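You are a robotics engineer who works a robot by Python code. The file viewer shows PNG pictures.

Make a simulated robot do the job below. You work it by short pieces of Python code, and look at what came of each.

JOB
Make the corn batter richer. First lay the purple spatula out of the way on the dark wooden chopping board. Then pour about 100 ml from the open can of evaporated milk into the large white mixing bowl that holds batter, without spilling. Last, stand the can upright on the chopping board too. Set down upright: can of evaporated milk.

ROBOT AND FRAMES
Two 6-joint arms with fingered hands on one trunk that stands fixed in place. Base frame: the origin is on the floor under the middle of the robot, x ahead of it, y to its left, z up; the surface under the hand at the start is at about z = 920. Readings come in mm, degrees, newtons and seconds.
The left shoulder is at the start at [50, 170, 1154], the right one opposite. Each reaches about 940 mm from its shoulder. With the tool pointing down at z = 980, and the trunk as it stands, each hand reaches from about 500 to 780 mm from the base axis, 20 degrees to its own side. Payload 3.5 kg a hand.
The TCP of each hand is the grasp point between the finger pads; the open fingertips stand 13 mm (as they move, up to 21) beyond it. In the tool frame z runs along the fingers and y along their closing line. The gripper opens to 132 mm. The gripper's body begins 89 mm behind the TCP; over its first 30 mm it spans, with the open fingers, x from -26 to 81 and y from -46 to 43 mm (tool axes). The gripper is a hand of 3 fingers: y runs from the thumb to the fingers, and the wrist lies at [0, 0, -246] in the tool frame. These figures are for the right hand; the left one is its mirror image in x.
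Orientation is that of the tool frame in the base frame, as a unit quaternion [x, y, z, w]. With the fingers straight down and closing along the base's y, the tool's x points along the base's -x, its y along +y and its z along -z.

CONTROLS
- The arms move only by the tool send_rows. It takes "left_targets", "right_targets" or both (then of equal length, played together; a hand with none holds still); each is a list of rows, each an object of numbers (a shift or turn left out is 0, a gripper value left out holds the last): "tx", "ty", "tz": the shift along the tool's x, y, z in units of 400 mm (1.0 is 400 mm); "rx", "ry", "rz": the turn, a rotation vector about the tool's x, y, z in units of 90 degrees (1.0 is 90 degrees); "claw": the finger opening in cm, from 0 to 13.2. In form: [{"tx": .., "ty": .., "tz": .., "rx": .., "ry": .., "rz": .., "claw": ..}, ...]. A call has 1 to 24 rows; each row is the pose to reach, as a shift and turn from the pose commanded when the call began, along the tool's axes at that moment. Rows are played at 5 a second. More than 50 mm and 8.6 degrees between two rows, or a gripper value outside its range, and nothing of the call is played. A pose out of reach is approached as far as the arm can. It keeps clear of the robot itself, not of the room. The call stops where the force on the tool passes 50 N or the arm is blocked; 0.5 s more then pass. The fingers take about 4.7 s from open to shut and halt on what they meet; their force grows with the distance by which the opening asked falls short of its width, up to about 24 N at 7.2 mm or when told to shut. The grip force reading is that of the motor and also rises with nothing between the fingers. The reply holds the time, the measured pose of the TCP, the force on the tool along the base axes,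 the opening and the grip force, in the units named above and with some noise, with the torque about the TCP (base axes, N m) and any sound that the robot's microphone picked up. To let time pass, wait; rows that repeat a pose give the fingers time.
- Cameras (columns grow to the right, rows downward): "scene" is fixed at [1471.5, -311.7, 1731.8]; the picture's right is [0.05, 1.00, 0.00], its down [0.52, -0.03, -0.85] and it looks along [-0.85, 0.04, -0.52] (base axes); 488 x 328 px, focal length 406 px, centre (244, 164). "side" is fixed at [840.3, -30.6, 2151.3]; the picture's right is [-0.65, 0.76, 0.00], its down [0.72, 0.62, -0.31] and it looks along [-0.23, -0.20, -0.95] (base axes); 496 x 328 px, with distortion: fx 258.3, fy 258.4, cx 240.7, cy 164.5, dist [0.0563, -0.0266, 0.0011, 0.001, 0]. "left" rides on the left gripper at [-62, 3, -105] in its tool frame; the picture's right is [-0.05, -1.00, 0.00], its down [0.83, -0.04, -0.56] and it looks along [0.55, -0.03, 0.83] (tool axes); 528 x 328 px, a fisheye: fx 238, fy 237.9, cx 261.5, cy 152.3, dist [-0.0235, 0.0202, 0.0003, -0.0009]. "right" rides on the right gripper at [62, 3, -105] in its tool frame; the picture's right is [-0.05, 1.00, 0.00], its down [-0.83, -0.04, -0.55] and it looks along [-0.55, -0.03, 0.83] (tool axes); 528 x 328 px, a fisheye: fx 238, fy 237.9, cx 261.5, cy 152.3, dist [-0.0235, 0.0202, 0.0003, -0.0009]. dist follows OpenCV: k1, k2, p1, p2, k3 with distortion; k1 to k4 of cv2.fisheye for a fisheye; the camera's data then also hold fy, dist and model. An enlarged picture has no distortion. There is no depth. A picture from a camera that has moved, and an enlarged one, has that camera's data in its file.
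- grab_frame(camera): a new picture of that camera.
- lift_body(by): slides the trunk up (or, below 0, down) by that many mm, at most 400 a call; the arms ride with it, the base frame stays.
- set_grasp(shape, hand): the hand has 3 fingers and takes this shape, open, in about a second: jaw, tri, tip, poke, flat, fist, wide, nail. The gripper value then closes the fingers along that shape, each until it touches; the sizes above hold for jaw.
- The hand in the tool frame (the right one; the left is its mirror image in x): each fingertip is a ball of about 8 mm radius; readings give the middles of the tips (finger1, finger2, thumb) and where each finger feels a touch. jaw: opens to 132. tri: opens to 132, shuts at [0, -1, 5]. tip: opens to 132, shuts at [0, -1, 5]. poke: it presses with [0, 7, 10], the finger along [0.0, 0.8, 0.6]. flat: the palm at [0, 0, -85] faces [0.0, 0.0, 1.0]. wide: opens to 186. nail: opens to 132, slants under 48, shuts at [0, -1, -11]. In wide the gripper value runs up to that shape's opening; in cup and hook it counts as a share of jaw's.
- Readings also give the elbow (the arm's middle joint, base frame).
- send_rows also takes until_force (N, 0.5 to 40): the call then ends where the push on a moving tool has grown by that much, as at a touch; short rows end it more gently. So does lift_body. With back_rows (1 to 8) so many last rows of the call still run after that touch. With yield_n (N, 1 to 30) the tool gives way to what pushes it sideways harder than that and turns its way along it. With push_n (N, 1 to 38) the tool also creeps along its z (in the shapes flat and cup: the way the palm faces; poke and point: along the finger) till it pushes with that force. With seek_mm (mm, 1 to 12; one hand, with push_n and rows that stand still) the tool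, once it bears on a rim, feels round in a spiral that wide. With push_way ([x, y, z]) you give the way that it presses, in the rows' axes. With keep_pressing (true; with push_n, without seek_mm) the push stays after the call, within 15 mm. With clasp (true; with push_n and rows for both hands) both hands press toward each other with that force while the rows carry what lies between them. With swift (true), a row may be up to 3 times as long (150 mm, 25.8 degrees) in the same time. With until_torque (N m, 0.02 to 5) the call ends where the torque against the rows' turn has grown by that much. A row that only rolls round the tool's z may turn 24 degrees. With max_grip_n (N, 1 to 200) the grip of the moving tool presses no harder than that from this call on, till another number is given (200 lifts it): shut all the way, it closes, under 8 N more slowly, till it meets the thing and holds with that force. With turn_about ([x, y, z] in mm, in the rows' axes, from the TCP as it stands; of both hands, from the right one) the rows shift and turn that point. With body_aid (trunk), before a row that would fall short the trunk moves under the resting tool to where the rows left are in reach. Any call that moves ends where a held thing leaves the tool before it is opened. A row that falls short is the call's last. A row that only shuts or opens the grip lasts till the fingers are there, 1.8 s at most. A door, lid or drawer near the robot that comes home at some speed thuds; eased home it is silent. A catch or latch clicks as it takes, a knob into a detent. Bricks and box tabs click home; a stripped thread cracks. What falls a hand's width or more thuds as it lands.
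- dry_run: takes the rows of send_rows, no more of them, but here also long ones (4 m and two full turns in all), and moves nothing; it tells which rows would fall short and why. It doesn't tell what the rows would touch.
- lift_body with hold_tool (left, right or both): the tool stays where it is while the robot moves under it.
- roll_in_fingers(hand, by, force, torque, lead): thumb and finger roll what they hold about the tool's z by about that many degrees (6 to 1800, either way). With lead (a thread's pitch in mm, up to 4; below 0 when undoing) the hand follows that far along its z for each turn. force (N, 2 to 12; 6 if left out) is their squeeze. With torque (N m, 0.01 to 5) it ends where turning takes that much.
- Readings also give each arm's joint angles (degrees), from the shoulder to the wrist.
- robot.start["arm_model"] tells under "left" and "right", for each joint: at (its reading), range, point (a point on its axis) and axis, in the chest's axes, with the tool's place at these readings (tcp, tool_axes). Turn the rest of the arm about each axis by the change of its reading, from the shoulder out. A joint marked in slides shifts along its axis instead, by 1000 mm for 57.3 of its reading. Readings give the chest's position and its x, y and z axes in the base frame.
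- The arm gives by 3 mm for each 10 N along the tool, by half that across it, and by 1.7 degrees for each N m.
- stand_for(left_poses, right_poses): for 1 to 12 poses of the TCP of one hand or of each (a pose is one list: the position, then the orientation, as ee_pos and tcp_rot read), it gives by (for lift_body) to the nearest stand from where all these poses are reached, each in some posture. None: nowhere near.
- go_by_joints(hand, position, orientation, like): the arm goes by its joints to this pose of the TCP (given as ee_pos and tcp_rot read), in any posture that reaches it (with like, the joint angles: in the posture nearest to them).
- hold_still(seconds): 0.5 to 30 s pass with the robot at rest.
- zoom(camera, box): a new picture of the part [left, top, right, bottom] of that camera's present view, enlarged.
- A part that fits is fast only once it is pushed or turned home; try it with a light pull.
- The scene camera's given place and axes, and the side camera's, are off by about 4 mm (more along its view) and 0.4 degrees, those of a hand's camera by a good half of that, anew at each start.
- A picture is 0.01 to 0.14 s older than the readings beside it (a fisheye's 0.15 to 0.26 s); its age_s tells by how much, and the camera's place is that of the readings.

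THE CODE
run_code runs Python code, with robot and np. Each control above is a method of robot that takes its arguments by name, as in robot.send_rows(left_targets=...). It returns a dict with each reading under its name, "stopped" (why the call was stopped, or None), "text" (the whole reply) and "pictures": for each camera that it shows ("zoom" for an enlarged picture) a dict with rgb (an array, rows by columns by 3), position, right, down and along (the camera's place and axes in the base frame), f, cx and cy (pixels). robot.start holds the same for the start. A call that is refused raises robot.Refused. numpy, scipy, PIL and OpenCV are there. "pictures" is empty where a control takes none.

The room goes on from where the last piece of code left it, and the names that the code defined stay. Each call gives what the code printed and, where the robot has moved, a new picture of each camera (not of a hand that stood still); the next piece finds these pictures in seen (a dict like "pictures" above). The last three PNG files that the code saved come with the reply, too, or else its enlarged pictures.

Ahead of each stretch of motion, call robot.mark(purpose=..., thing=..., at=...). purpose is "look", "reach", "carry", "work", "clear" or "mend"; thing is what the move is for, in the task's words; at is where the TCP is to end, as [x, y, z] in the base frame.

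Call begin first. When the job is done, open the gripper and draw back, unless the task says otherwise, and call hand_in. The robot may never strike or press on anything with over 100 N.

Request:
begin()

```text
The code runs in /workdir/runs/start0.
t: 0.0
left_ee_pos: [682.4, 170.3, 1097.8]
left_tcp_rot: [0.0, 1.0, 0.0, 0.0]
left_ft_force: [-0.9, 0.0, -1.0]
left_torque: [0.0, -0.02, 0.02]
left_finger_gap: 132.0
left_finger_force: 0.1
left_shape: jaw
left_fingertips: [[-12.1, 74.4, 5.3], [12.2, 74.3, 4.9], [0.0, -74.5, 3.9]]
left_joint angles: [0.0, 106.8, 0.0, 13.8, 0.0, -106.8, 90.0]
left_elbow: [586.8, 171.4, 1317.4]
right_ee_pos: [681.5, -170.4, 1079.9]
right_tcp_rot: [0.0, 1.0, 0.0, 0.0]
right_ft_force: [-0.1, -0.6, -0.1]
right_torque: [-0.01, 0.01, -0.02]
right_finger_gap: 132.0
right_finger_force: 0.0
right_shape: jaw
right_fingertips: [[11.8, 73.2, 5.2], [-13.0, 73.9, 5.3], [0.0, -75.7, 3.9]]
right_joint angles: [0.0, 105.2, 0.0, 13.5, 0.0, -105.2, -90.0]
right_elbow: [586.2, -170.1, 1300.9]
trunk travel left (down, up): [-639.0, 71.0]
chest position: [-0.1, 0.8, 1153.3]
chest axes: [[1.0, 0.0, -0.0004], [0.0, 1.0, 0.0], [0.0004, 0.0, 1.0]]
at 0 s; pictures: scene, right, left, side
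```

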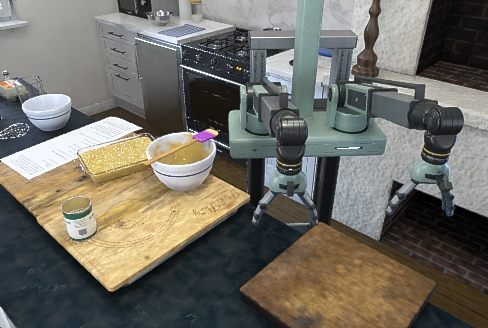

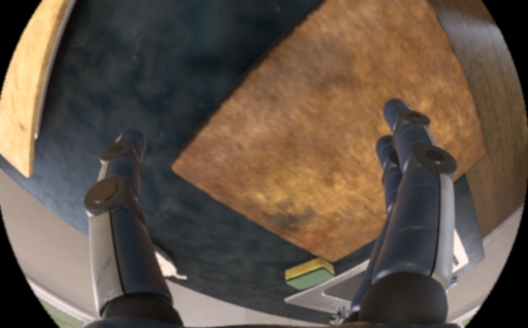

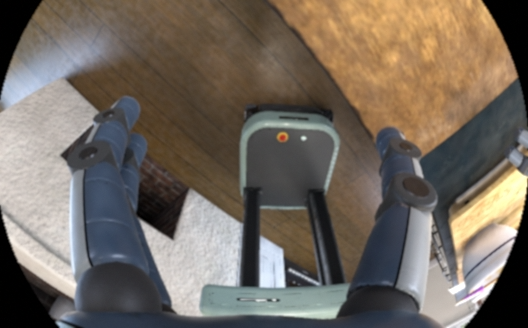

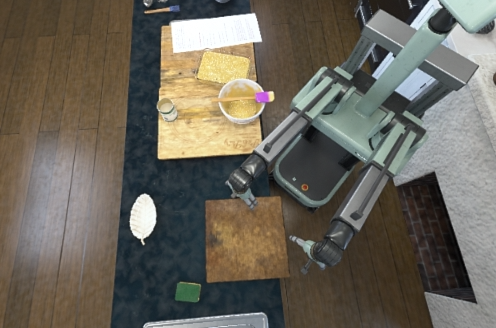

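```python
import json
print(robot.start.keys())
print(json.dumps(robot.start['arm_model'],default=str))
for k,p in robot.start['pictures'].items():
    print(k,{a:(b if a!='rgb' else b.shape) for a,b in p.items()})
z1=robot.zoom(camera='scene',box=[130,115,240,200])
z2=robot.zoom(camera='side',box=[200,65,290,135])
z3=robot.zoom(camera='scene',box=[45,185,115,250])
```

```text
dict_keys(['stopped', 'text', 't', 'left_ee_pos', 'left_tcp_rot', 'left_ft_force', 'left_torque', 'left_finger_gap', 'left_finger_force', 'left_shape', 'left_fingertips', 'left_joint angles', 'left_elbow', 'right_ee_pos', 'right_tcp_rot', 'right_ft_force', 'right_torque', 'right_finger_gap', 'right_finger_force', 'right_shape', 'right_fingertips', 'right_joint angles', 'right_elbow', 'trunk travel left (down, up)', 'chest position', 'chest axes', 'pictures', 'arm_model'])
{"left": {"at": [0.0, 106.8, 0.01, 13.79, 0.0, -106.8, 90.0], "range": [[-107.0, 107.0], [38.0, 138.0], [0.0, 0.0], [0.0, 16.0], [-164.0, 164.0], [-115.0, 115.0], [-172.0, 172.0]], "point": [[49.6, 170.0, -129.3], [49.5, 170.0, 0.7], [336.7, 170.0, 87.6], [586.1, 170.0, 163.0], [586.1, 170.0, 163.0], [681.8, 170.0, 192.0], [681.9, 170.0, 127.0]], "axis": [[-0.0004, 0.0, 1.0], [0.0, -1.0, 0.0], [0.0, 0.0, 0.0], [0.9572, 0.0, 0.2895], [-0.9572, 0.0, -0.2895], [0.0, -1.0, 0.0], [-0.0004, 0.0, 1.0]], "slides": [false, false, false, true, false, false, false], "tcp": [682.0, 170.0, -54.4], "tool_axes": [[-1.0, 0.0, -0.0004], [0.0, 1.0, 0.0], [0.0004, 0.0, -1.0]]}, "right": {"at": [0.0, 105.24, 0.0, 13.47, 0.0, -105.24, -90.0], "range": [[-107.0, 107.0], [38.0, 138.0], [0.0, 0.0], [0.0, 16.0], [-164.0, 164.0], [-115.0, 115.0], [-172.0, 172.0]], "point": [[49.6, -170.0, -129.3], [49.5, -170.0, 0.7], [338.9, -170.0, 79.7], [585.0, -170.0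, 146.8], [585.0, -170.0, 146.8], [681.5, -170.0, 173.2], [681.5, -170.0, 108.2]], "axis": [[0.0004, 0.0, -1.0], [0.0, -1.0, 0.0], [0.0, 0.0, 0.0], [0.9647, 0.0, 0.2633], [0.9647, 0.0, 0.2633], [0.0, -1.0, 0.0001], [0.0004, -0.0001, -1.0]], "slides": [false, false, false, true, false, false, false], "tcp": [681.6, -170.0, -73.2], "tool_axes": [[-1.0, 0.0001, -0.0004], [0.0001, 1.0, -0.0001], [0.0004, -0.0001, -1.0]]}}
scene {'position': array([1471.5, -311.7, 1731.8]), 'right': array([0.0493, 0.9988, 0.    ]), 'down': array([ 0.5209, -0.0257, -0.8532]), 'along': array([-0.8522,  0.0421, -0.5216]), 'f': 406.0, 'cx': 244.0, 'cy': 164.0, 'age_s': 0.065, 'rgb': (328, 488, 3)}
right {'position': array([ 621. , -166.5, 1182. ]), 'right': array([ 5.160e-02,  9.986e-01, -3.000e-04]), 'down': array([ 0.8307, -0.0428,  0.5551]), 'along': array([ 0.5543, -0.0289, -0.8318]), 'f': 238.0, 'cx': 261.5, 'cy': 152.3, 'fy': 237.9, 'dist': array([-0.0235,  0.0202,  0.0003, -0.0009]), 'model': 'fisheye', 'age_s': 0.186, 'rgb': (328, 528, 3)}
left {'position': array([ 745.7,  172.8, 1203.9]), 'right': array([ 5.230e-02, -9.987e-01, -4.000e-04]), 'down': array([-0.8306, -0.0437,  0.5552]), 'along': array([-0.5544, -0.0288, -0.8317]), 'f': 238.0, 'cx': 261.5, 'cy': 152.3, 'fy': 237.9, 'dist': array([-0.0235,  0.0202,  0.0003, -0.0009]), 'model': 'fisheye', 'age_s': 0.158, 'rgb': (328, 528, 3)}
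side {'position': array([ 840.3,  -30.6, 2151.3]), 'right': array([-0.6521,  0.7581,  0.    ]), 'down': array([ 0.721 ,  0.6202, -0.3091]), 'along': array([-0.2343, -0.2016, -0.951 ]), 'f': 258.3, 'cx': 240.7, 'cy': 164.5, 'fy': 258.4, 'dist': array([ 0.0563, -0.0266,  0.0011,  0.001 ,  0.    ]), 'model': 'radial', 'age_s': 0.113, 'rgb': (328, 496, 3)}
at 0 s; pictures: 002_zoom.png, 003_zoom.png, 004_zoom.png
```

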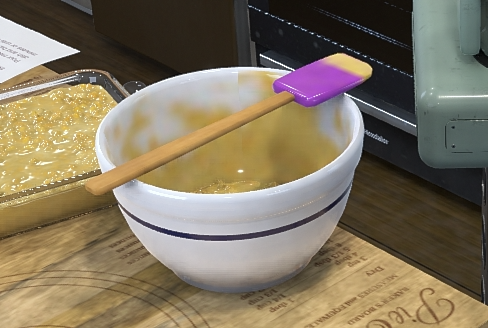

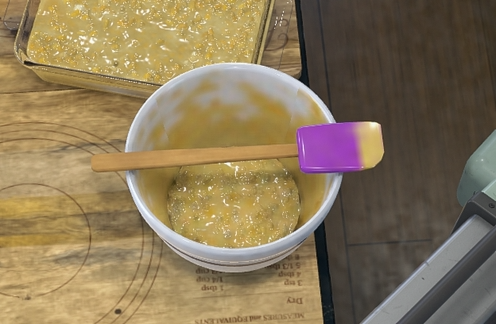

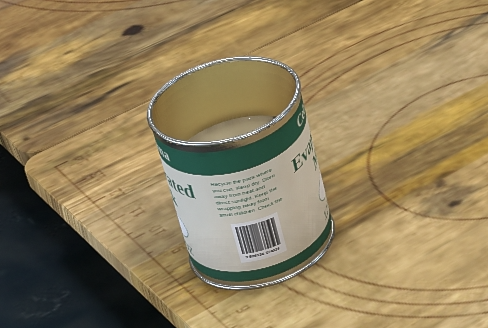

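```python
import cv2
from PIL import Image
from scipy.spatial.transform import Rotation as Rot
from scipy.optimize import least_squares
def ray(p,u,v):
    fx=p['f'];fy=p.get('fy',fx)
    K=np.array([[fx,0,p['cx']],[0,fy,p['cy']],[0,0,1.]])
    pt=np.array([[[u,v]]],float)
    m=p.get('model')
    if m=='fisheye': x,y=cv2.fisheye.undistortPoints(pt,K,np.array(p['dist'],float))[0,0]
    elif m=='radial': x,y=cv2.undistortPoints(pt,K,np.array(p['dist'],float))[0,0]
    else: x,y=(u-p['cx'])/fx,(v-p['cy'])/fy
    d=np.array(p['right'])*x+np.array(p['down'])*y+np.array(p['along'])
    return np.array(p['position'],float),d/np.linalg.norm(d)
def proj(p,P):
    P=np.atleast_2d(np.array(P,float))-p['position']
    c=np.stack([P@p['right'],P@p['down'],P@p['along']],1)
    fx=p['f'];fy=p.get('fy',fx)
    K=np.array([[fx,0,p['cx']],[0,fy,p['cy']],[0,0,1.]])
    m=p.get('model')
    if m=='fisheye':
        r=np.hypot(c[:,0],c[:,1]);th=np.arctan2(r,c[:,2]);k=p['dist']
        td=th*(1+k[0]*th**2+k[1]*th**4+k[2]*th**6+k[3]*th**8)
        return np.stack([fx*td*c[:,0]/r+p['cx'],fy*td*c[:,1]/r+p['cy']],1)
    elif m=='radial': return cv2.projectPoints(c,np.zeros(3),np.zeros(3),K,np.array(p['dist'],float))[0][:,0]
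    return np.stack([fx*c[:,0]/c[:,2]+p['cx'],fy*c[:,1]/c[:,2]+p['cy']],1)
def onz(p,u,v,z):
    o,d=ray(p,u,v);return o+d*(z-o[2])/d[2]
def tri(*obs):
    A=np.zeros((3,3));b=np.zeros(3);rs=[]
    for p,u,v in obs:
        o,d=ray(p,u,v);M=np.eye(3)-np.outer(d,d);A+=M;b+=M@o;rs.append((o,M))
    X=np.linalg.solve(A,b)
    return X.round(1),[round(float(np.linalg.norm(M@(X-o))),1) for o,M in rs]
def Z(cam,box): return robot.zoom(camera=cam,box=box)['pictures']['zoom']
def save(p,name,s=2,pts=None):
    im=cv2.resize(np.ascontiguousarray(p['rgb']),None,fx=s,fy=s,interpolation=cv2.INTER_CUBIC)
    if pts is not None:
        for u,v in proj(p,pts):
            if np.isfinite(u) and abs(u)<1e4 and abs(v)<1e4: cv2.circle(im,(int(round((u+.5)*s-.5)),int(round((v+.5)*s-.5))),1,(255,0,0),-1)
    Image.fromarray(im).save(name)
np.set_printoptions(suppress=True,precision=2,linewidth=150)
bs=z1['pictures']['zoom'];bt=z2['pictures']['zoom'];cs=z3['pictures']['zoom']
for p in (bs,bt,cs): print({a:(b if a!='rgb' else b.shape) for a,b in p.items()})
ct=Z('side',[140,88,200,130])
ds=Z('scene',[230,205,450,328])
dt=Z('side',[180,185,320,290])
save(ct,'ct.png');save(ds,'ds.png');save(dt,'dt.png')
```

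```text
{'position': array([1471.5, -311.7, 1731.8]), 'right': array([0.05, 1.  , 0.  ]), 'down': array([ 0.52, -0.03, -0.85]), 'along': array([-0.85,  0.04, -0.52]), 'f': 1566.5, 'cx': 471.7, 'cy': 189.1, 'age_s': 0.065, 'rgb': (328, 488, 3)}
{'position': array([ 840.3,  -30.6, 2151.3]), 'right': array([-0.65,  0.76,  0.  ]), 'down': array([ 0.72,  0.62, -0.31]), 'along': array([-0.23, -0.2 , -0.95]), 'f': 1206.9, 'cx': 228.2, 'cy': 461.8, 'age_s': 0.113, 'rgb': (324, 496, 3)}
{'position': array([1471.5, -311.7, 1731.8]), 'right': array([0.05, 1.  , 0.  ]), 'down': array([ 0.52, -0.03, -0.85]), 'along': array([-0.85,  0.04, -0.52]), 'f': 2048.5, 'cx': 1071.6, 'cy': -106.0, 'age_s': 0.065, 'rgb': (328, 488, 3)}
at 0 s; pictures: ct.png, ds.png, dt.png
```

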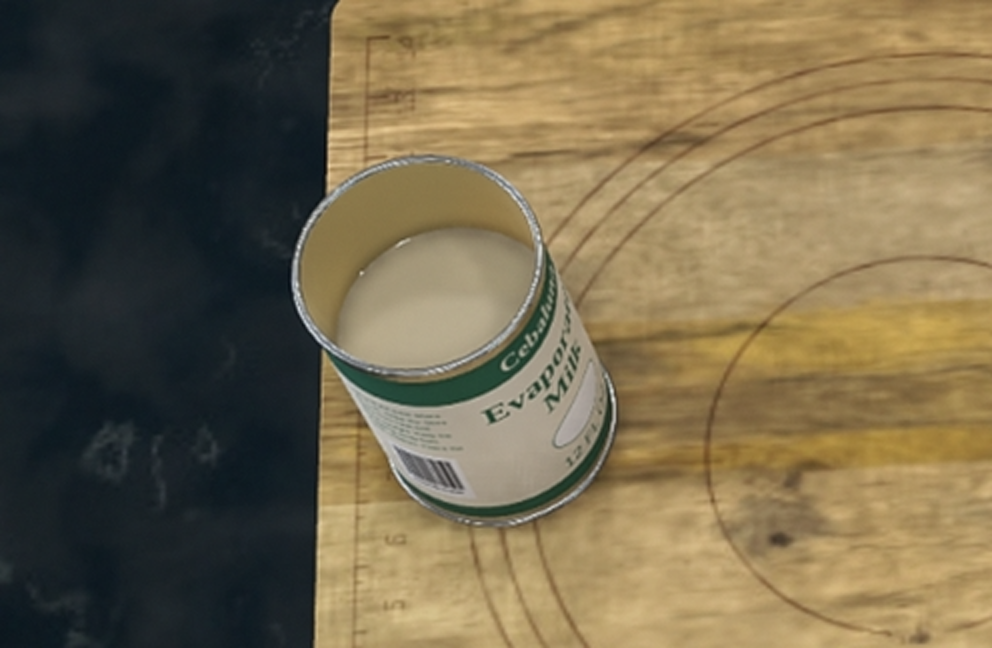

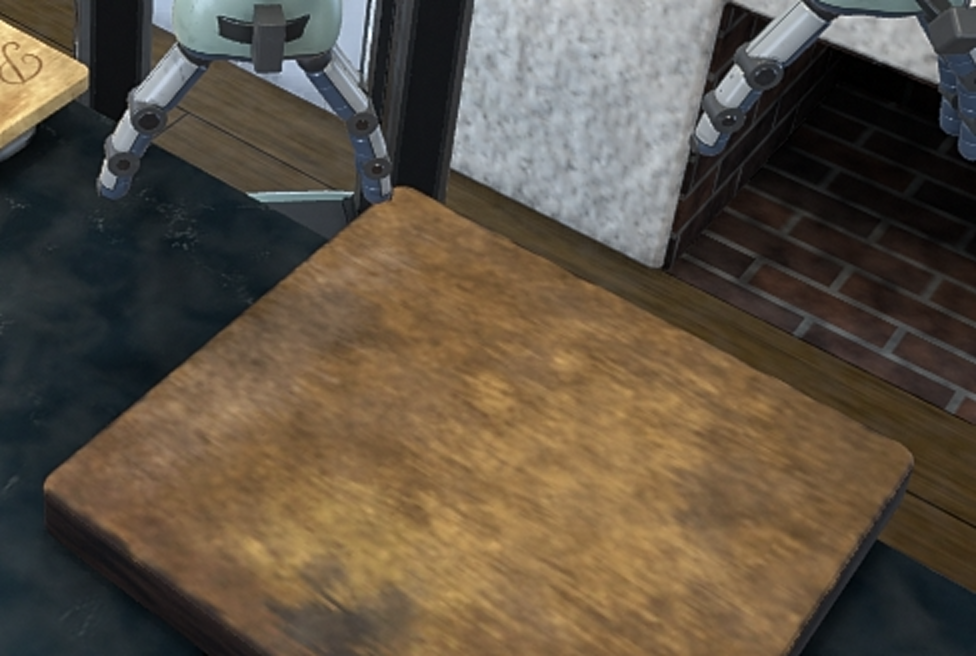

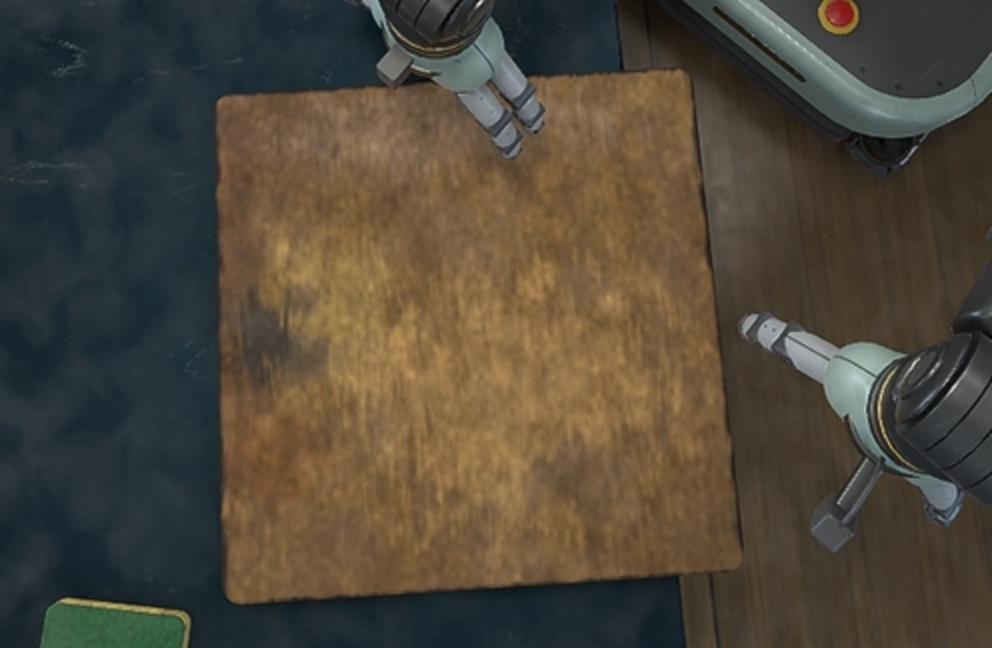

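```python
h=lambda u,v,s=2:((u+.5)/s-.5,(v+.5)/s-.5)
R0=robot.start['pictures']['right']
print('board A',tri((ds,*h(40,484)),(dt,*h(216,97))), tri((ds,*h(40,484)),(dt,*h(216,97)),(R0,171,168)))
print('board B',tri((ds,*h(402,183)),(dt,*h(689,68))))
print('board C',tri((ds,*h(917,453)),(dt,*h(741,569))), tri((ds,*h(917,453)),(dt,*h(741,569)),(R0,485,152)))
print('board D',tri((R0,333,263),(dt,*h(227,605))))
print('handle end',tri((bs,89,186),(bt,92,163)))
print('neck',tri((bs,291,96),(bt,298,150)))
print('blade corner',tri((bs,274,83),(bt,298,127)))
print('blade corner2',tri((bs,308,101),(bt,301,171)))
save(bs,'bs.png',3);save(bt,'bt.png',3);save(cs,'cs.png',3)
```

```text
board A (array([ 787.3, -292.5,  957.6]), [2.3, 2.3]) (array([ 787.9, -291.4,  957.6]), [1.1, 3.5, 2.4])
board B (array([541.5, -40.2, 956.8]), [2.4, 2.4])
board C (array([790.4, 197.8, 958.1]), [1.5, 1.5]) (array([789.9, 198.2, 957.1]), [1.6, 1.5, 0.4])
board D (array([1032.9,  -51.2,  960.7]), [1.7, 1.7])
handle end (array([ 436.9, -553.9, 1110.7]), [1.0, 1.0])
neck (array([ 292.5, -408.8, 1108.3]), [2.4, 2.4])
blade corner (array([ 274. , -424.2, 1111.6]), [2.6, 2.6])
blade corner2 (array([ 309.9, -392. , 1111.6]), [0.7, 0.7])
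at 0 s; pictures: bs.png, bt.png, cs.png
```

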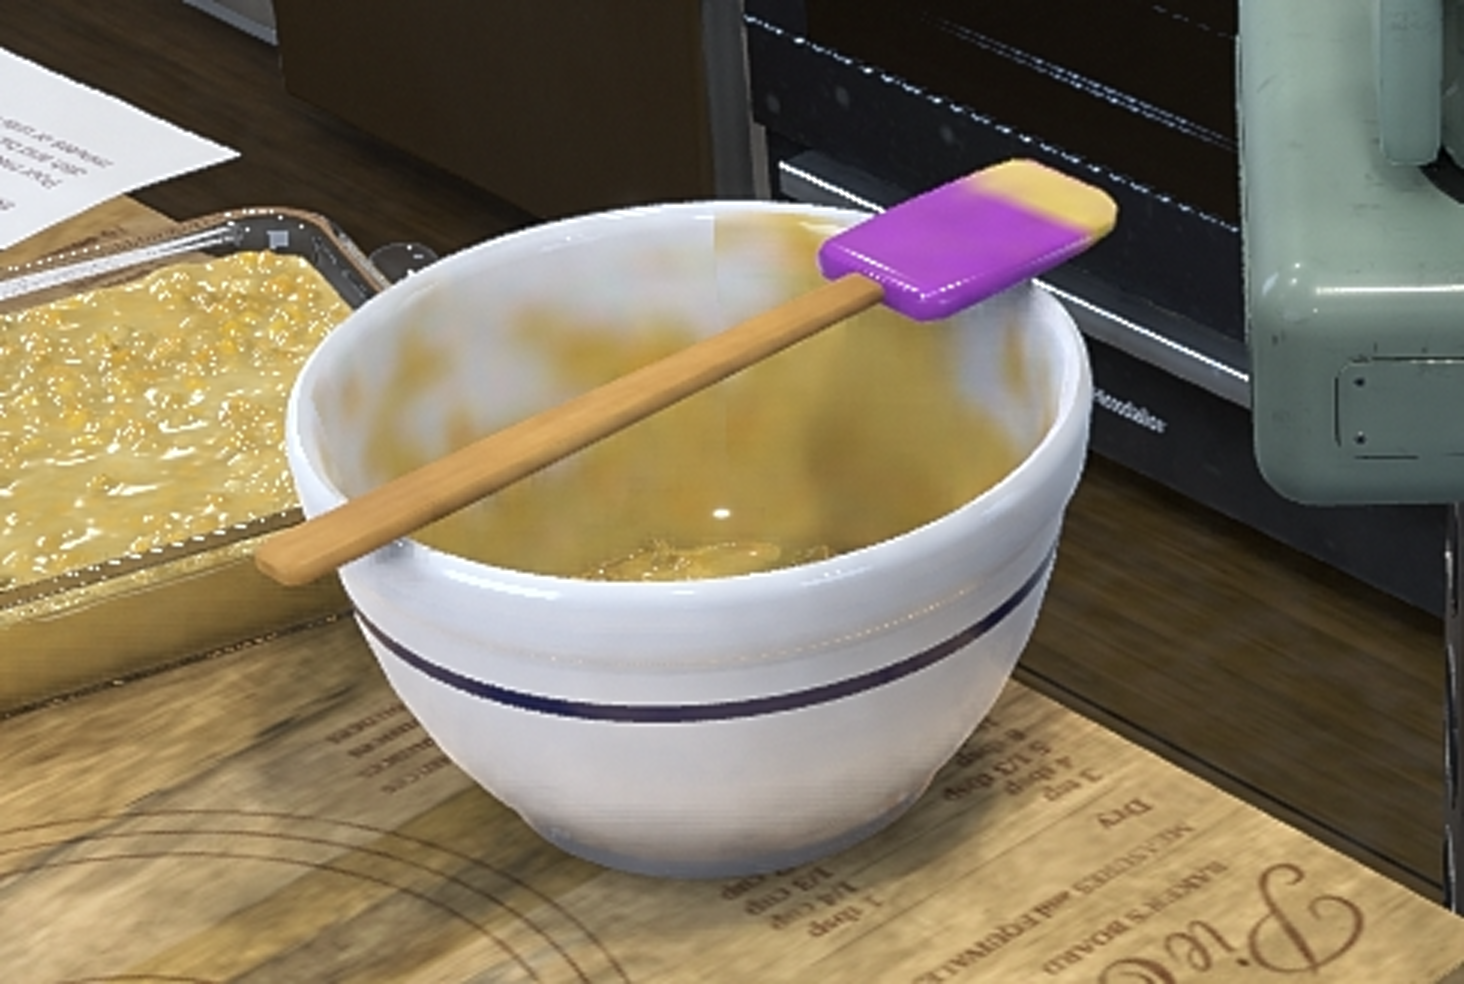

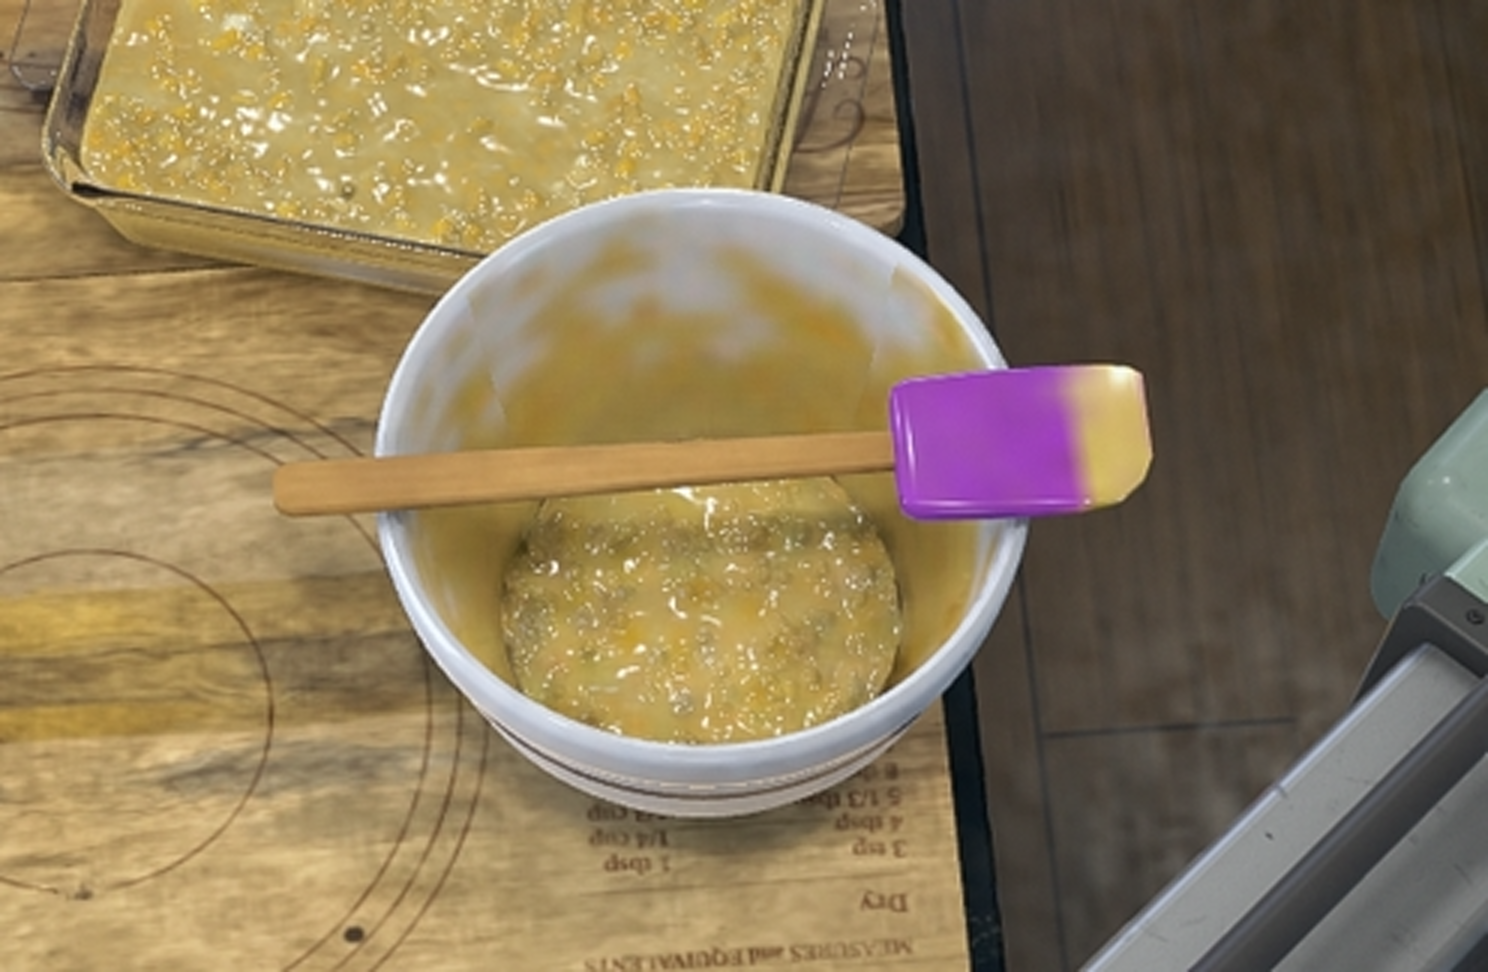

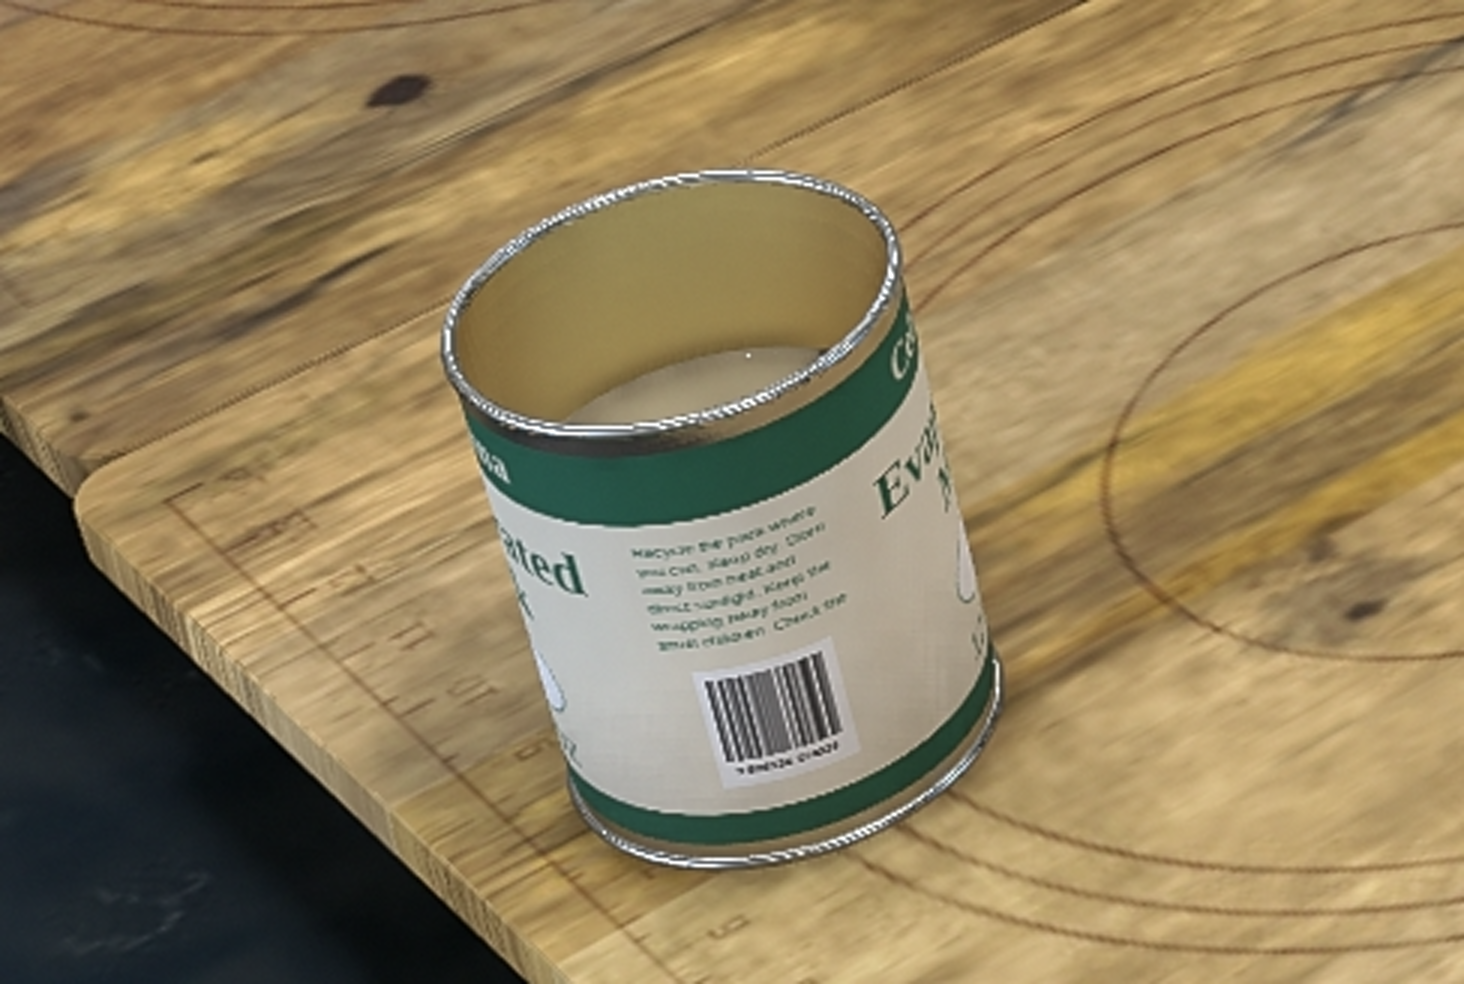

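```python
def circ(c,r,n=360,R=np.eye(3)):
    a=np.linspace(0,2*np.pi,n,endpoint=False)
    return np.array(c)+np.stack([r*np.cos(a),r*np.sin(a),0*a],1)@R.T
def dist2curve(p,P3,pts):
    q=proj(p,P3);out=[]
    for x in pts:
        d=q-np.array(x);i=np.argmin((d**2).sum(1));t=q[(i+1)%len(q)]-q[i-1];t/=np.linalg.norm(t)
        out.append(d[i,0]*t[1]-d[i,1]*t[0])
    return np.array(out)
def fitc(obs,x0):
    f=lambda x:np.concatenate([dist2curve(p,circ(x[:3],x[3],720),pts) for p,pts in obs])
    r=least_squares(f,x0,diff_step=1e-4);return r.x,np.sqrt(np.mean(r.fun**2))
H=lambda L,s:[h(u,v,s) for u,v in L]
can_s=H([(449,350),(470,289),(530,238),(620,196),(740,175),(820,186),(880,220),(895,265),(872,322),(820,368),(730,409),(620,432),(540,427),(475,398)],3)
can_t=H([(297,280),(310,227),(360,177),(425,159),(490,175),(530,215),(541,255),(524,306),(470,357),(405,374),(350,360),(312,325)],2)
x,e=fitc([(cs,can_s),(ct,can_t)],[620,-700,1060,37]);print('can rim',x,e);canrim=x
bowl_s=H([(297,430),(320,355),(400,292),(520,240),(700,208),(850,213),(1060,310),(1078,370),(1050,455),(960,520),(820,570),(650,590),(500,578),(420,556)],3)
bowl_t=H([(385,440),(420,345),(500,255),(600,208),(710,195),(830,218),(930,278),(990,355),(1010,560),(960,650),(870,715),(760,750),(670,752),(560,722),(460,650),(400,560)],3)
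x,e=fitc([(bs,bowl_s),(bt,bowl_t)],[340,-460,1100,105]);print('bowl rim',x,e);bowlrim=x
foot_s=H([(575,800),(610,840),(660,860),(730,864),(820,848),(900,815),(970,760),(998,700)],3)
foot_t=H([(400,482),(440,512),(495,524),(545,511),(590,474),(614,420)],2)
milk_s=H([(570,417),(620,385),(680,360),(750,346),(815,349)],3)
milk_t=H([(338,325),(345,295),(362,272),(400,243),(450,228),(490,231),(525,245)],2)
# per-camera fits with the rim's z fixed
for p,rim,foot,milk in ((cs,can_s,foot_s,milk_s),(ct,can_t,foot_t,milk_t)):
    zt=canrim[2]
    f=lambda x:np.concatenate([dist2curve(p,circ([x[0],x[1],zt],x[2],720),rim),dist2curve(p,circ([x[0],x[1],x[3]],x[2],720),foot),dist2curve(p,circ([x[0],x[1],x[4]],x[2]-0.8,720),milk)])
    r=least_squares(f,[*canrim[:2],canrim[3],zt-100,zt-35],diff_step=1e-4);print(r.x,np.sqrt(np.mean(r.fun**2)))
for nm,a,b in [('h end1',(258,552),(278,467)),('h end2',(290,576),(280,511)),('neck1',(858,272),(890,432)),('neck2',(882,287),(892,464)),('tip1',(1025,160),(1138,370)),('tip2',(1115,200),(1150,465))]:
    print(nm,tri((bs,*h(*a,3)),(bt,*h(*b,3))))
print('knot',tri((cs,*h(1363,608,3)),(ct,*h(779,540))))
```

```text
can rim [ 585.27 -716.95 1076.17   37.02] 2.4881256184128033
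bowl rim [ 333.56 -456.6  1100.41  106.8 ] 1.4302786349311911
[ 585.99 -715.16   37.14  978.23 1038.22] 0.44656238431080975
[ 585.07 -719.64   36.96  978.83 1038.23] 0.5405430158511872
h end1 (array([ 430.2, -558.8, 1109.4]), [2.2, 2.2])
h end2 (array([ 441.3, -548.4, 1108.4]), [1.5, 1.5])
neck1 (array([ 290.3, -413.1, 1112.7]), [2.3, 2.3])
neck2 (array([ 298.6, -405.6, 1111.9]), [1.9, 1.9])
tip1 (array([ 216.5, -367.3, 1109.8]), [1.8, 1.8])
tip2 (array([ 242.3, -341.2, 1109.2]), [2.5, 2.5])
knot (array([ 556.8, -618.2,  978.9]), [1.9, 1.9])
at 0 s; pictures: none, as the robot has not moved
```

```python
AM=robot.start['arm_model']['right']
def fk(q,chest_z=1153.3):
    T=np.eye(4)
    for i in range(7):
        a=np.array(AM['axis'][i]);p=np.array(AM['point'][i]);d=q[i]-AM['at'][i]
        if np.linalg.norm(a)<.5: continue
        M=np.eye(4)
        if AM['slides'][i]: M[:3,3]=a*d*1000/57.3
        else:
            Rm=Rot.from_rotvec(a*np.radians(d)).as_matrix();M[:3,:3]=Rm;M[:3,3]=p-Rm@p
        T=T@M
    return T[:3,:3]@np.array(AM['tcp'])+T[:3,3]+[0,0,chest_z],T[:3,:3]@np.array(AM['tool_axes']).T
def ik(P,R,chest_z,flip=False):
    S=np.array([49.5,-170,chest_z+.7]);W=np.array(P)-246.3*R[:,2];d=W-S;L=np.linalg.norm(d);a=d/L
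    q1=-np.degrees(np.arctan2(d[1],d[0]));q2=90+np.degrees(np.arcsin(a[2]));q4=13.47+(L-655.1)*57.3/1000
    n=np.cross(a,[0,0,1.]);n/=np.linalg.norm(n)
    z=R[:,2];q6=-np.degrees(np.arccos(np.clip(a@z,-1,1)));m=-np.cross(a,z);m/=np.linalg.norm(m)
    if flip: q6=-q6;m=-m
    q5=np.degrees(np.arctan2(np.cross(n,m)@a,n@m))
    y0=-m;q7=-90+np.degrees(np.arctan2(np.cross(y0,R[:,1])@z,y0@R[:,1]));q7=(q7+180)%360-180
    return np.array([q1,q2,0,q4,q5,q6,q7]),W
def Rdown(yaw): return Rot.from_euler('z',yaw,degrees=True).as_matrix()@np.diag([-1.,1,-1])
def Rside(psi,phi):
    c,s=np.cos(np.radians(phi)),np.sin(np.radians(phi));hd=np.array([np.cos(np.radians(psi)),np.sin(np.radians(psi)),0])
    z=hd*c+[0,0,-s];x=hd*s+[0,0,c];return np.stack([x,np.cross(z,x),z],1)
BC=np.array([333.6,-456.6,1102.]);rimpts=circ(BC,110,120)
def segd(A,B,pts):
    d=B-A;t=np.clip((pts-A)@d/(d@d),0,1);return np.linalg.norm(pts-(A+t[:,None]*d),axis=1).min()
CZ=1153.3+70
q,W=ik([585,-717,1030],Rside(-90,30),CZ);print(q,fk(q,CZ),Rside(-90,30))
for P in ([340,-456,1110],[340,-456,1160],[335,-451,1110],[721,-109,970]): print(P,ik(P,Rdown(-45.6),CZ)[0])
for phi in (20,30,40):
  for psi in (0,-45,-70,-80,-90,-100,-110):
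    q,W=ik([585.5,-717,1030],Rside(psi,phi),CZ)
    print(phi,psi,q,W,'arm-bowl',round(segd(np.array([49.5,-170,CZ]),W,rimpts)))
def vol(theta,r=36.3,Hh=98.,head=0):
    x=np.linspace(-r,r,2001);w=2*np.sqrt(np.maximum(r*r-x*x,0));t=np.radians(theta)
    return np.trapezoid(w*np.clip(Hh+head/np.cos(t)-(r-x)*np.tan(t),0,Hh),x)/1000
print([(t,round(vol(t))) for t in range(40,76,2)])
hz=Z('scene',[230,60,470,240]);save(hz,'hz.png',3)
hz2=Z('side',[210,60,400,220]);save(hz2,'hz2.png',3)
```

```text
[ 31.93  83.59   0.    12.31 -58.76 -59.27 168.86] (array([ 585.08, -717.02, 1030.16]), array([[-0.  , -1.  ,  0.  ],
       [-0.5 ,  0.  , -0.87],
       [ 0.87, -0.  , -0.5 ]])) [[ 0.   -1.    0.  ]
 [-0.5  -0.   -0.87]
 [ 0.87  0.   -0.5 ]]
[340, -456, 1110] [  44.55  107.98    0.      0.49    0.   -107.98  -88.95]
[340, -456, 1160] [  44.55  114.09    0.      1.52    0.   -114.09  -88.95]
[335, -451, 1110] [  44.54  108.28    0.      0.11    0.   -108.28  -88.94]
[721, -109, 970] [ -5.19  89.35   0.    14.57   0.   -89.35 -39.21]
20 0 [ 60.89  80.06   0.    12.35  72.56 -59.38   0.11] [ 354.05 -717.   1114.24] arm-bowl 45
20 -45 [45.83 78.39  0.    7.19  5.35 -8.43 84.42] [ 421.84 -553.34 1114.24] arm-bowl 16
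20 -70 [ 35.8   78.97   0.     8.82 -70.5  -34.08 169.93] [ 506.34 -499.51 1114.24] arm-bowl 27
20 -80 [ 32.76  79.45   0.    10.3  -72.35 -46.38 175.54] [ 545.31 -489.07 1114.24] arm-bowl 35
20 -90 [ 30.49  79.99   0.    12.12 -72.59 -58.07 179.49] [ 585.5  -485.55 1114.24] arm-bowl 43
20 -100 [  28.98   80.54    0.     14.19  -72.09  -69.05 -177.25] [ 625.69 -489.07 1114.24] arm-bowl 51
20 -110 [  28.18   81.06    0.     16.41  -71.17  -79.33 -174.28] [ 664.66 -499.51 1114.24] arm-bowl 56
30 0 [ 59.46  83.63   0.    12.55  59.   -60.48  10.36] [ 372.2  -717.   1153.15] arm-bowl 71
30 -45 [ 45.81  82.69   0.     7.85   1.81 -22.71  87.93] [ 434.67 -566.17 1153.15] arm-bowl 56
30 -70 [ 36.81  83.02   0.     9.32 -49.27 -38.72 150.29] [ 512.55 -516.56 1153.15] arm-bowl 61
30 -80 [ 34.03  83.29   0.    10.67 -55.61 -48.99 161.14] [ 548.46 -506.94 1153.15] arm-bowl 65
30 -90 [ 31.91  83.6    0.    12.34 -58.77 -59.3  168.87] [ 585.5  -503.7  1153.15] arm-bowl 70
30 -100 [ 30.45  83.92   0.    14.24 -60.18 -69.27 174.97] [ 622.54 -506.94 1153.15] arm-bowl 74
30 -110 [  29.64   84.23    0.     16.29  -60.51  -78.78 -179.78] [ 658.45 -516.56 1153.15] arm-bowl 78
40 0 [ 57.59  86.85   0.    13.12  46.24 -63.55  19.71] [ 396.82 -717.   1188.32] arm-bowl 96
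40 -45 [ 45.77  86.46   0.     9.07   1.   -36.47  88.7 ] [ 452.09 -583.59 1188.32] arm-bowl 90
40 -70 [ 38.1   86.59   0.    10.32 -33.87 -46.57 136.58] [ 520.97 -539.7  1188.32] arm-bowl 92
40 -80 [ 35.67  86.7    0.    11.49 -41.26 -54.27 149.26] [ 552.74 -531.19 1188.32] arm-bowl 94
40 -90 [ 33.76  86.83   0.    12.93 -45.85 -62.57 159.26] [ 585.5  -528.32 1188.32] arm-bowl 95
40 -100 [ 32.42  86.97   0.    14.59 -48.5  -70.99 167.52] [ 618.26 -531.19 1188.32] arm-bowl 97
40 -110 [ 31.62  87.1    0.    16.39 -49.8  -79.25 174.71] [ 650.03 -539.7  1188.32] arm-bowl 99
[(40, 280), (42, 270), (44, 261), (46, 250), (48, 239), (50, 227), (52, 213), (54, 199), (56, 184), (58, 168), (60, 153), (62, 138), (64, 124), (66, 110), (68, 97), (70, 84), (72, 72), (74, 60)]
at 0 s; pictures: hz.png, hz2.png
```

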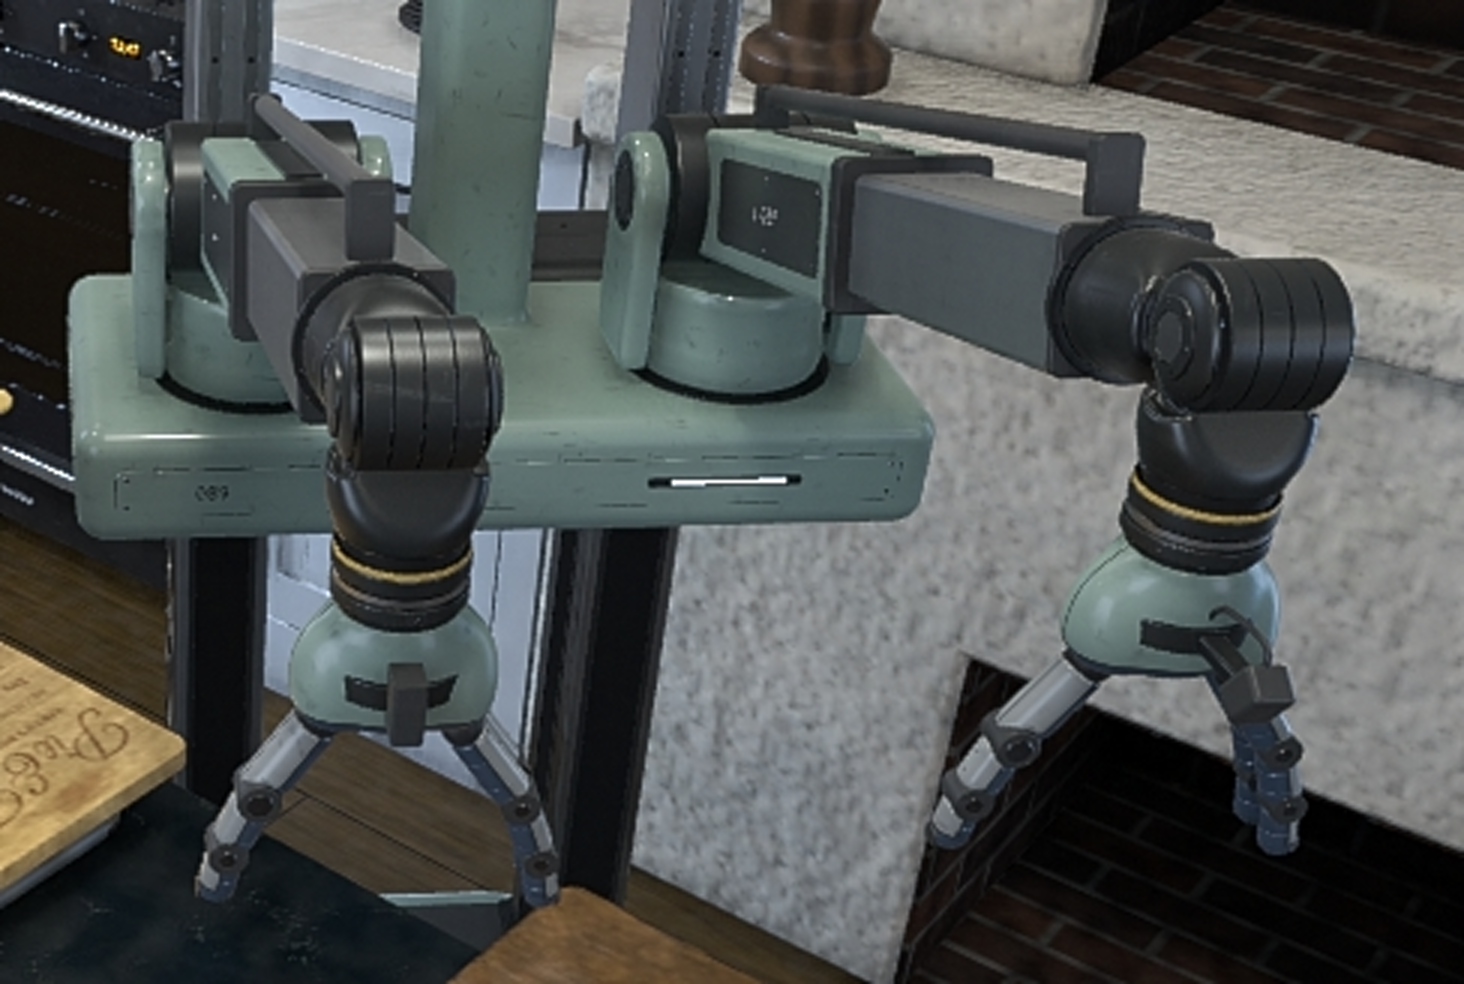

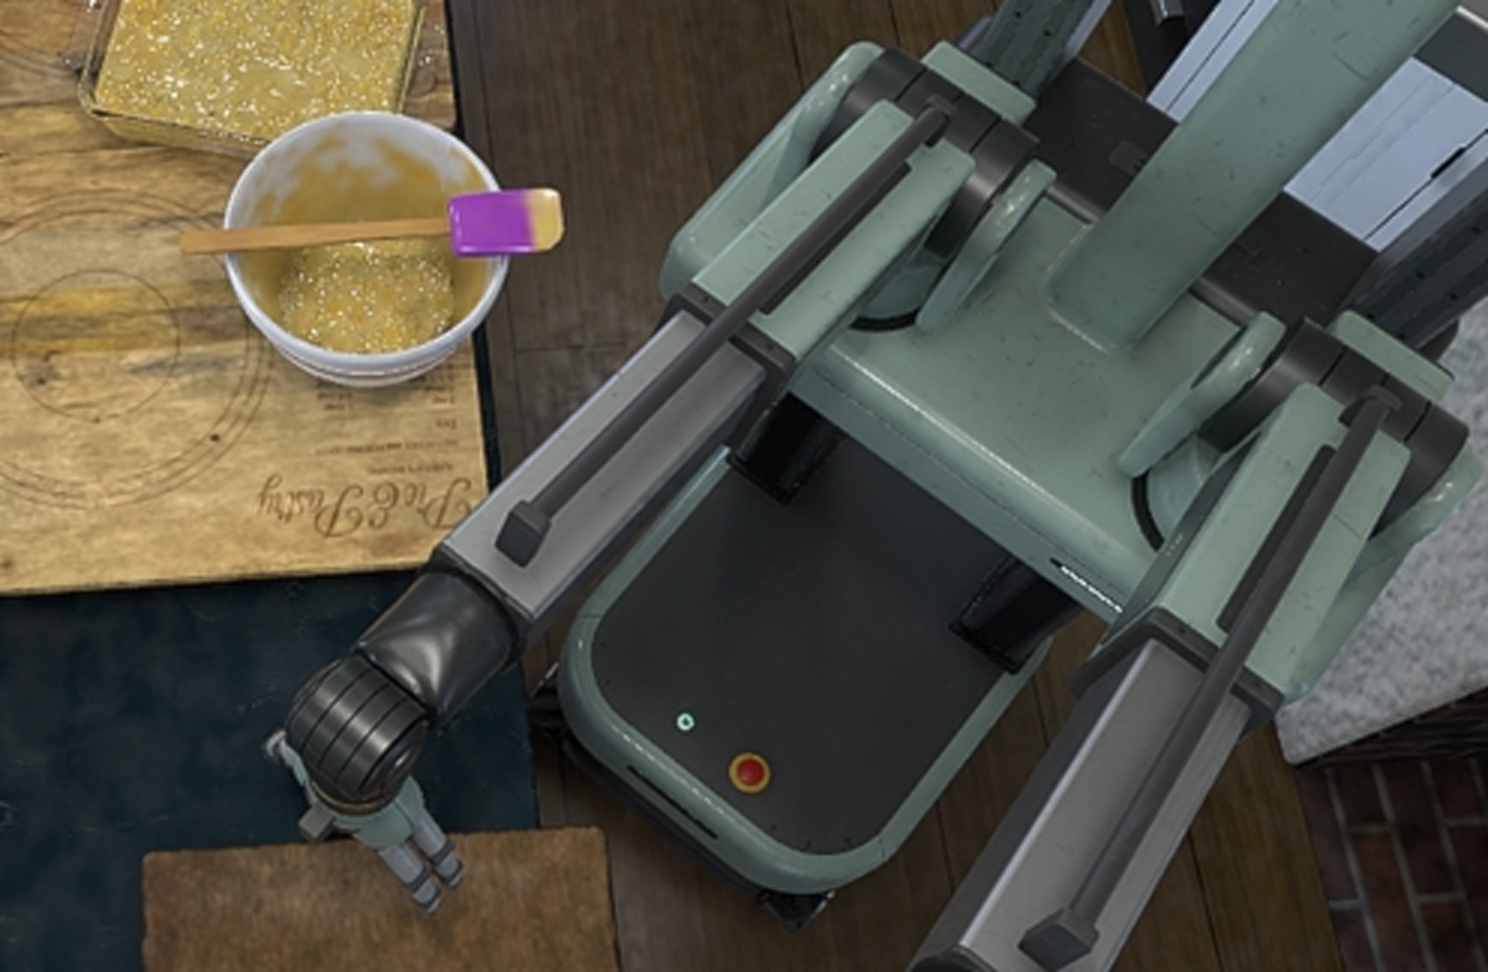

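```python
from scipy.spatial.transform import Slerp
from math import comb
S={'P':np.array(robot.start['right_ee_pos'],float),'R':Rot.from_quat(robot.start['right_tcp_rot']).as_matrix()}
def meas(r): return np.array(r['right_ee_pos'],float),Rot.from_quat(r['right_tcp_rot']).as_matrix()
def rows_of(poses,claw=None):
    out=[]
    for i,(P,R) in enumerate(poses):
        t=S['R'].T@(np.array(P)-S['P'])/400;rv=Rot.from_matrix(S['R'].T@R).as_rotvec()/(np.pi/2)
        d=dict(zip(('tx','ty','tz','rx','ry','rz'),map(float,[*t,*rv])))
        c=claw[i] if isinstance(claw,(list,np.ndarray)) else claw
        if c is not None: d['claw']=float(c)
        out.append(d)
    return out
def show(r):
    print({k.replace('right_',''):r[k] for k in r if (k.startswith('right') or k in('t','stopped','chest position'))})
def send(poses,claw=None,quiet=False,**kw):
    r=robot.send_rows(right_targets=rows_of(poses,claw),**kw)
    if r['stopped']: S['P'],S['R']=meas(r)
    else: S['P'],S['R']=np.array(poses[-1][0],float),poses[-1][1]
    S['last']=r
    if not quiet: show(r)
    return r
def ease(n,a=.3):
    t=np.linspace(0,1,1001);v=np.minimum(1,np.minimum(t,1-t)/a);v=.5-.5*np.cos(np.pi*v);s=np.cumsum(v);s/=s[-1]
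    return np.interp(np.arange(1,n+1)/n,t,s)
def bez(C,s):
    C=np.array(C,float);n=len(C)-1;t=np.linspace(0,1,501)
    B=sum(comb(n,i)*(t**i*(1-t)**(n-i))[:,None]*C[i] for i in range(n+1))
    L=np.r_[0,np.cumsum(np.linalg.norm(np.diff(B,axis=0),axis=1))]+t*1e-9;L/=L[-1]
    return np.stack([np.interp(s,L,B[:,k]) for k in range(3)],1)
def path(C,R1,n,a=.3,rend=1.):
    s=ease(n,a);Ps=bez([S['P']]+list(C),s);sl=Slerp([0,1],Rot.from_matrix([S['R'],R1]))
    return [(P,sl(min(1,x/rend)).as_matrix()) for P,x in zip(Ps,s)]
def steps(poses):
    pp=[(S['P'],S['R'])]+list(poses)
    return round(max(np.linalg.norm(a[0]-b[0]) for a,b in zip(pp,pp[1:])),1),round(max(np.degrees(Rot.from_matrix(a[1].T@b[1]).magnitude()) for a,b in zip(pp,pp[1:])),1)
robot.mark(purpose='reach',thing='purple spatula',at=[345,-461,1112])
r=robot.lift_body(by=70);show(r)
S['P'],S['R']=meas(r)
pp=path([[560,-330,1160],[345,-461,1152]],Rdown(-45.6),15)
print(steps(pp))
d=robot.dry_run(right_targets=rows_of(pp,5));print(d['text'])
```

```text
{'stopped': None, 't': 1.5, 'ee_pos': [682.4, -170.8, 1148.3], 'tcp_rot': [0.0, 1.0, 0.0, -0.001], 'ft_force': [0.0, 0.5, -0.5], 'torque': [-0.01, -0.01, 0.01], 'finger_gap': 132.0, 'finger_force': 0.1, 'shape': 'jaw', 'fingertips': [[11.8, 73.2, 5.2], [-13.0, 73.9, 5.3], [0.0, -75.7, 3.9]], 'joint angles': [0.0, 105.4, 0.0, 13.5, 0.0, -105.4, -90.0], 'elbow': [586.4, -168.0, 1371.2], 'chest position': [1.3, 0.0, 1221.4]}
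(np.float64(42.6), np.float64(4.3))
every row is in reach
right fingertips at the last pose, as now bent (base frame): [[389.0, -400.0, 1148.0], [406.0, -417.0, 1148.0], [291.0, -513.0, 1149.0]]
at 2 s; pictures: scene, right, left, side
```

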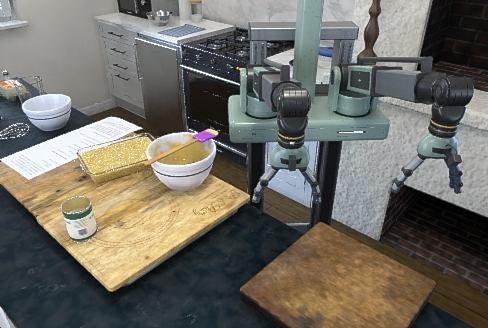

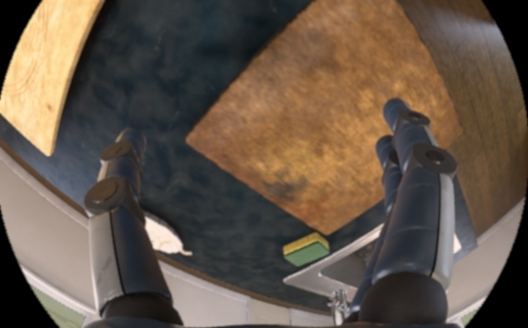

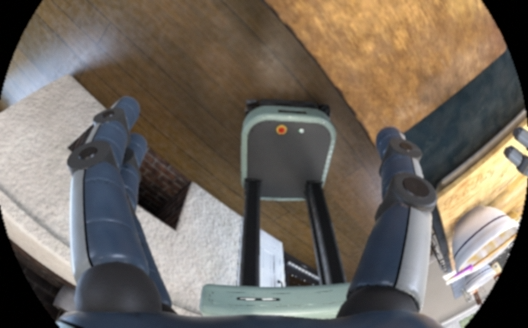

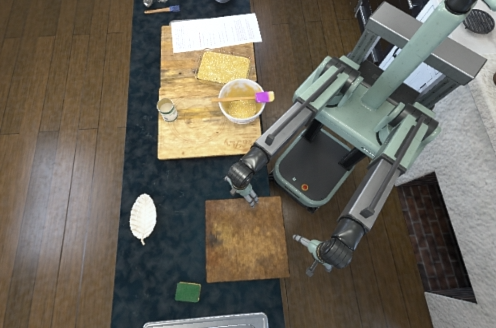

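```python
r=send(pp,4.5)
hp=robot.grab_frame(camera='right')['pictures']['right']
P,R=meas(r);tips=P+np.array(r['right_fingertips'])@R.T;print(tips)
hl=np.concatenate([np.linspace([430.2,-558.8,1109.4],[290.3,-413.1,1112],20),np.linspace([441.3,-548.4,1108.4],[298.6,-405.6,1112],20),tips])
save(hp,'a.png',3,np.concatenate([hl,circ(bowlrim[:3],bowlrim[3],90)]))
a1=Z('scene',[130,110,240,190]);save(a1,'b.png',3,hl)
a2=Z('side',[205,70,285,125]);save(a2,'c.png',3,hl)
```

```text
{'stopped': None, 't': 5.6, 'ee_pos': [346.1, -460.7, 1152.9], 'tcp_rot': [0.387, 0.922, 0.001, 0.002], 'ft_force': [0.4, 0.9, 0.1], 'torque': [-0.05, -0.03, 0.04], 'finger_gap': 44.3, 'finger_force': 0.2, 'shape': 'jaw', 'fingertips': [[12.4, 29.5, 4.9], [-12.6, 29.5, 4.4], [-0.1, -30.8, 3.6]], 'joint angles': [44.6, 113.4, 0.0, 1.8, 0.2, -113.2, -88.9], 'elbow': [279.2, -394.3, 1360.2], "right joints allow a turn about the tool's z of": [260.0, -80.0], 'chest position': [0.9, -0.4, 1221.4]}
[[ 358.49 -431.19 1148.06]
 [ 376.   -449.03 1148.64]
 [ 324.2  -482.34 1149.2 ]]
at 6 s; pictures: scene, right, side, a.png, b.png, c.png
```

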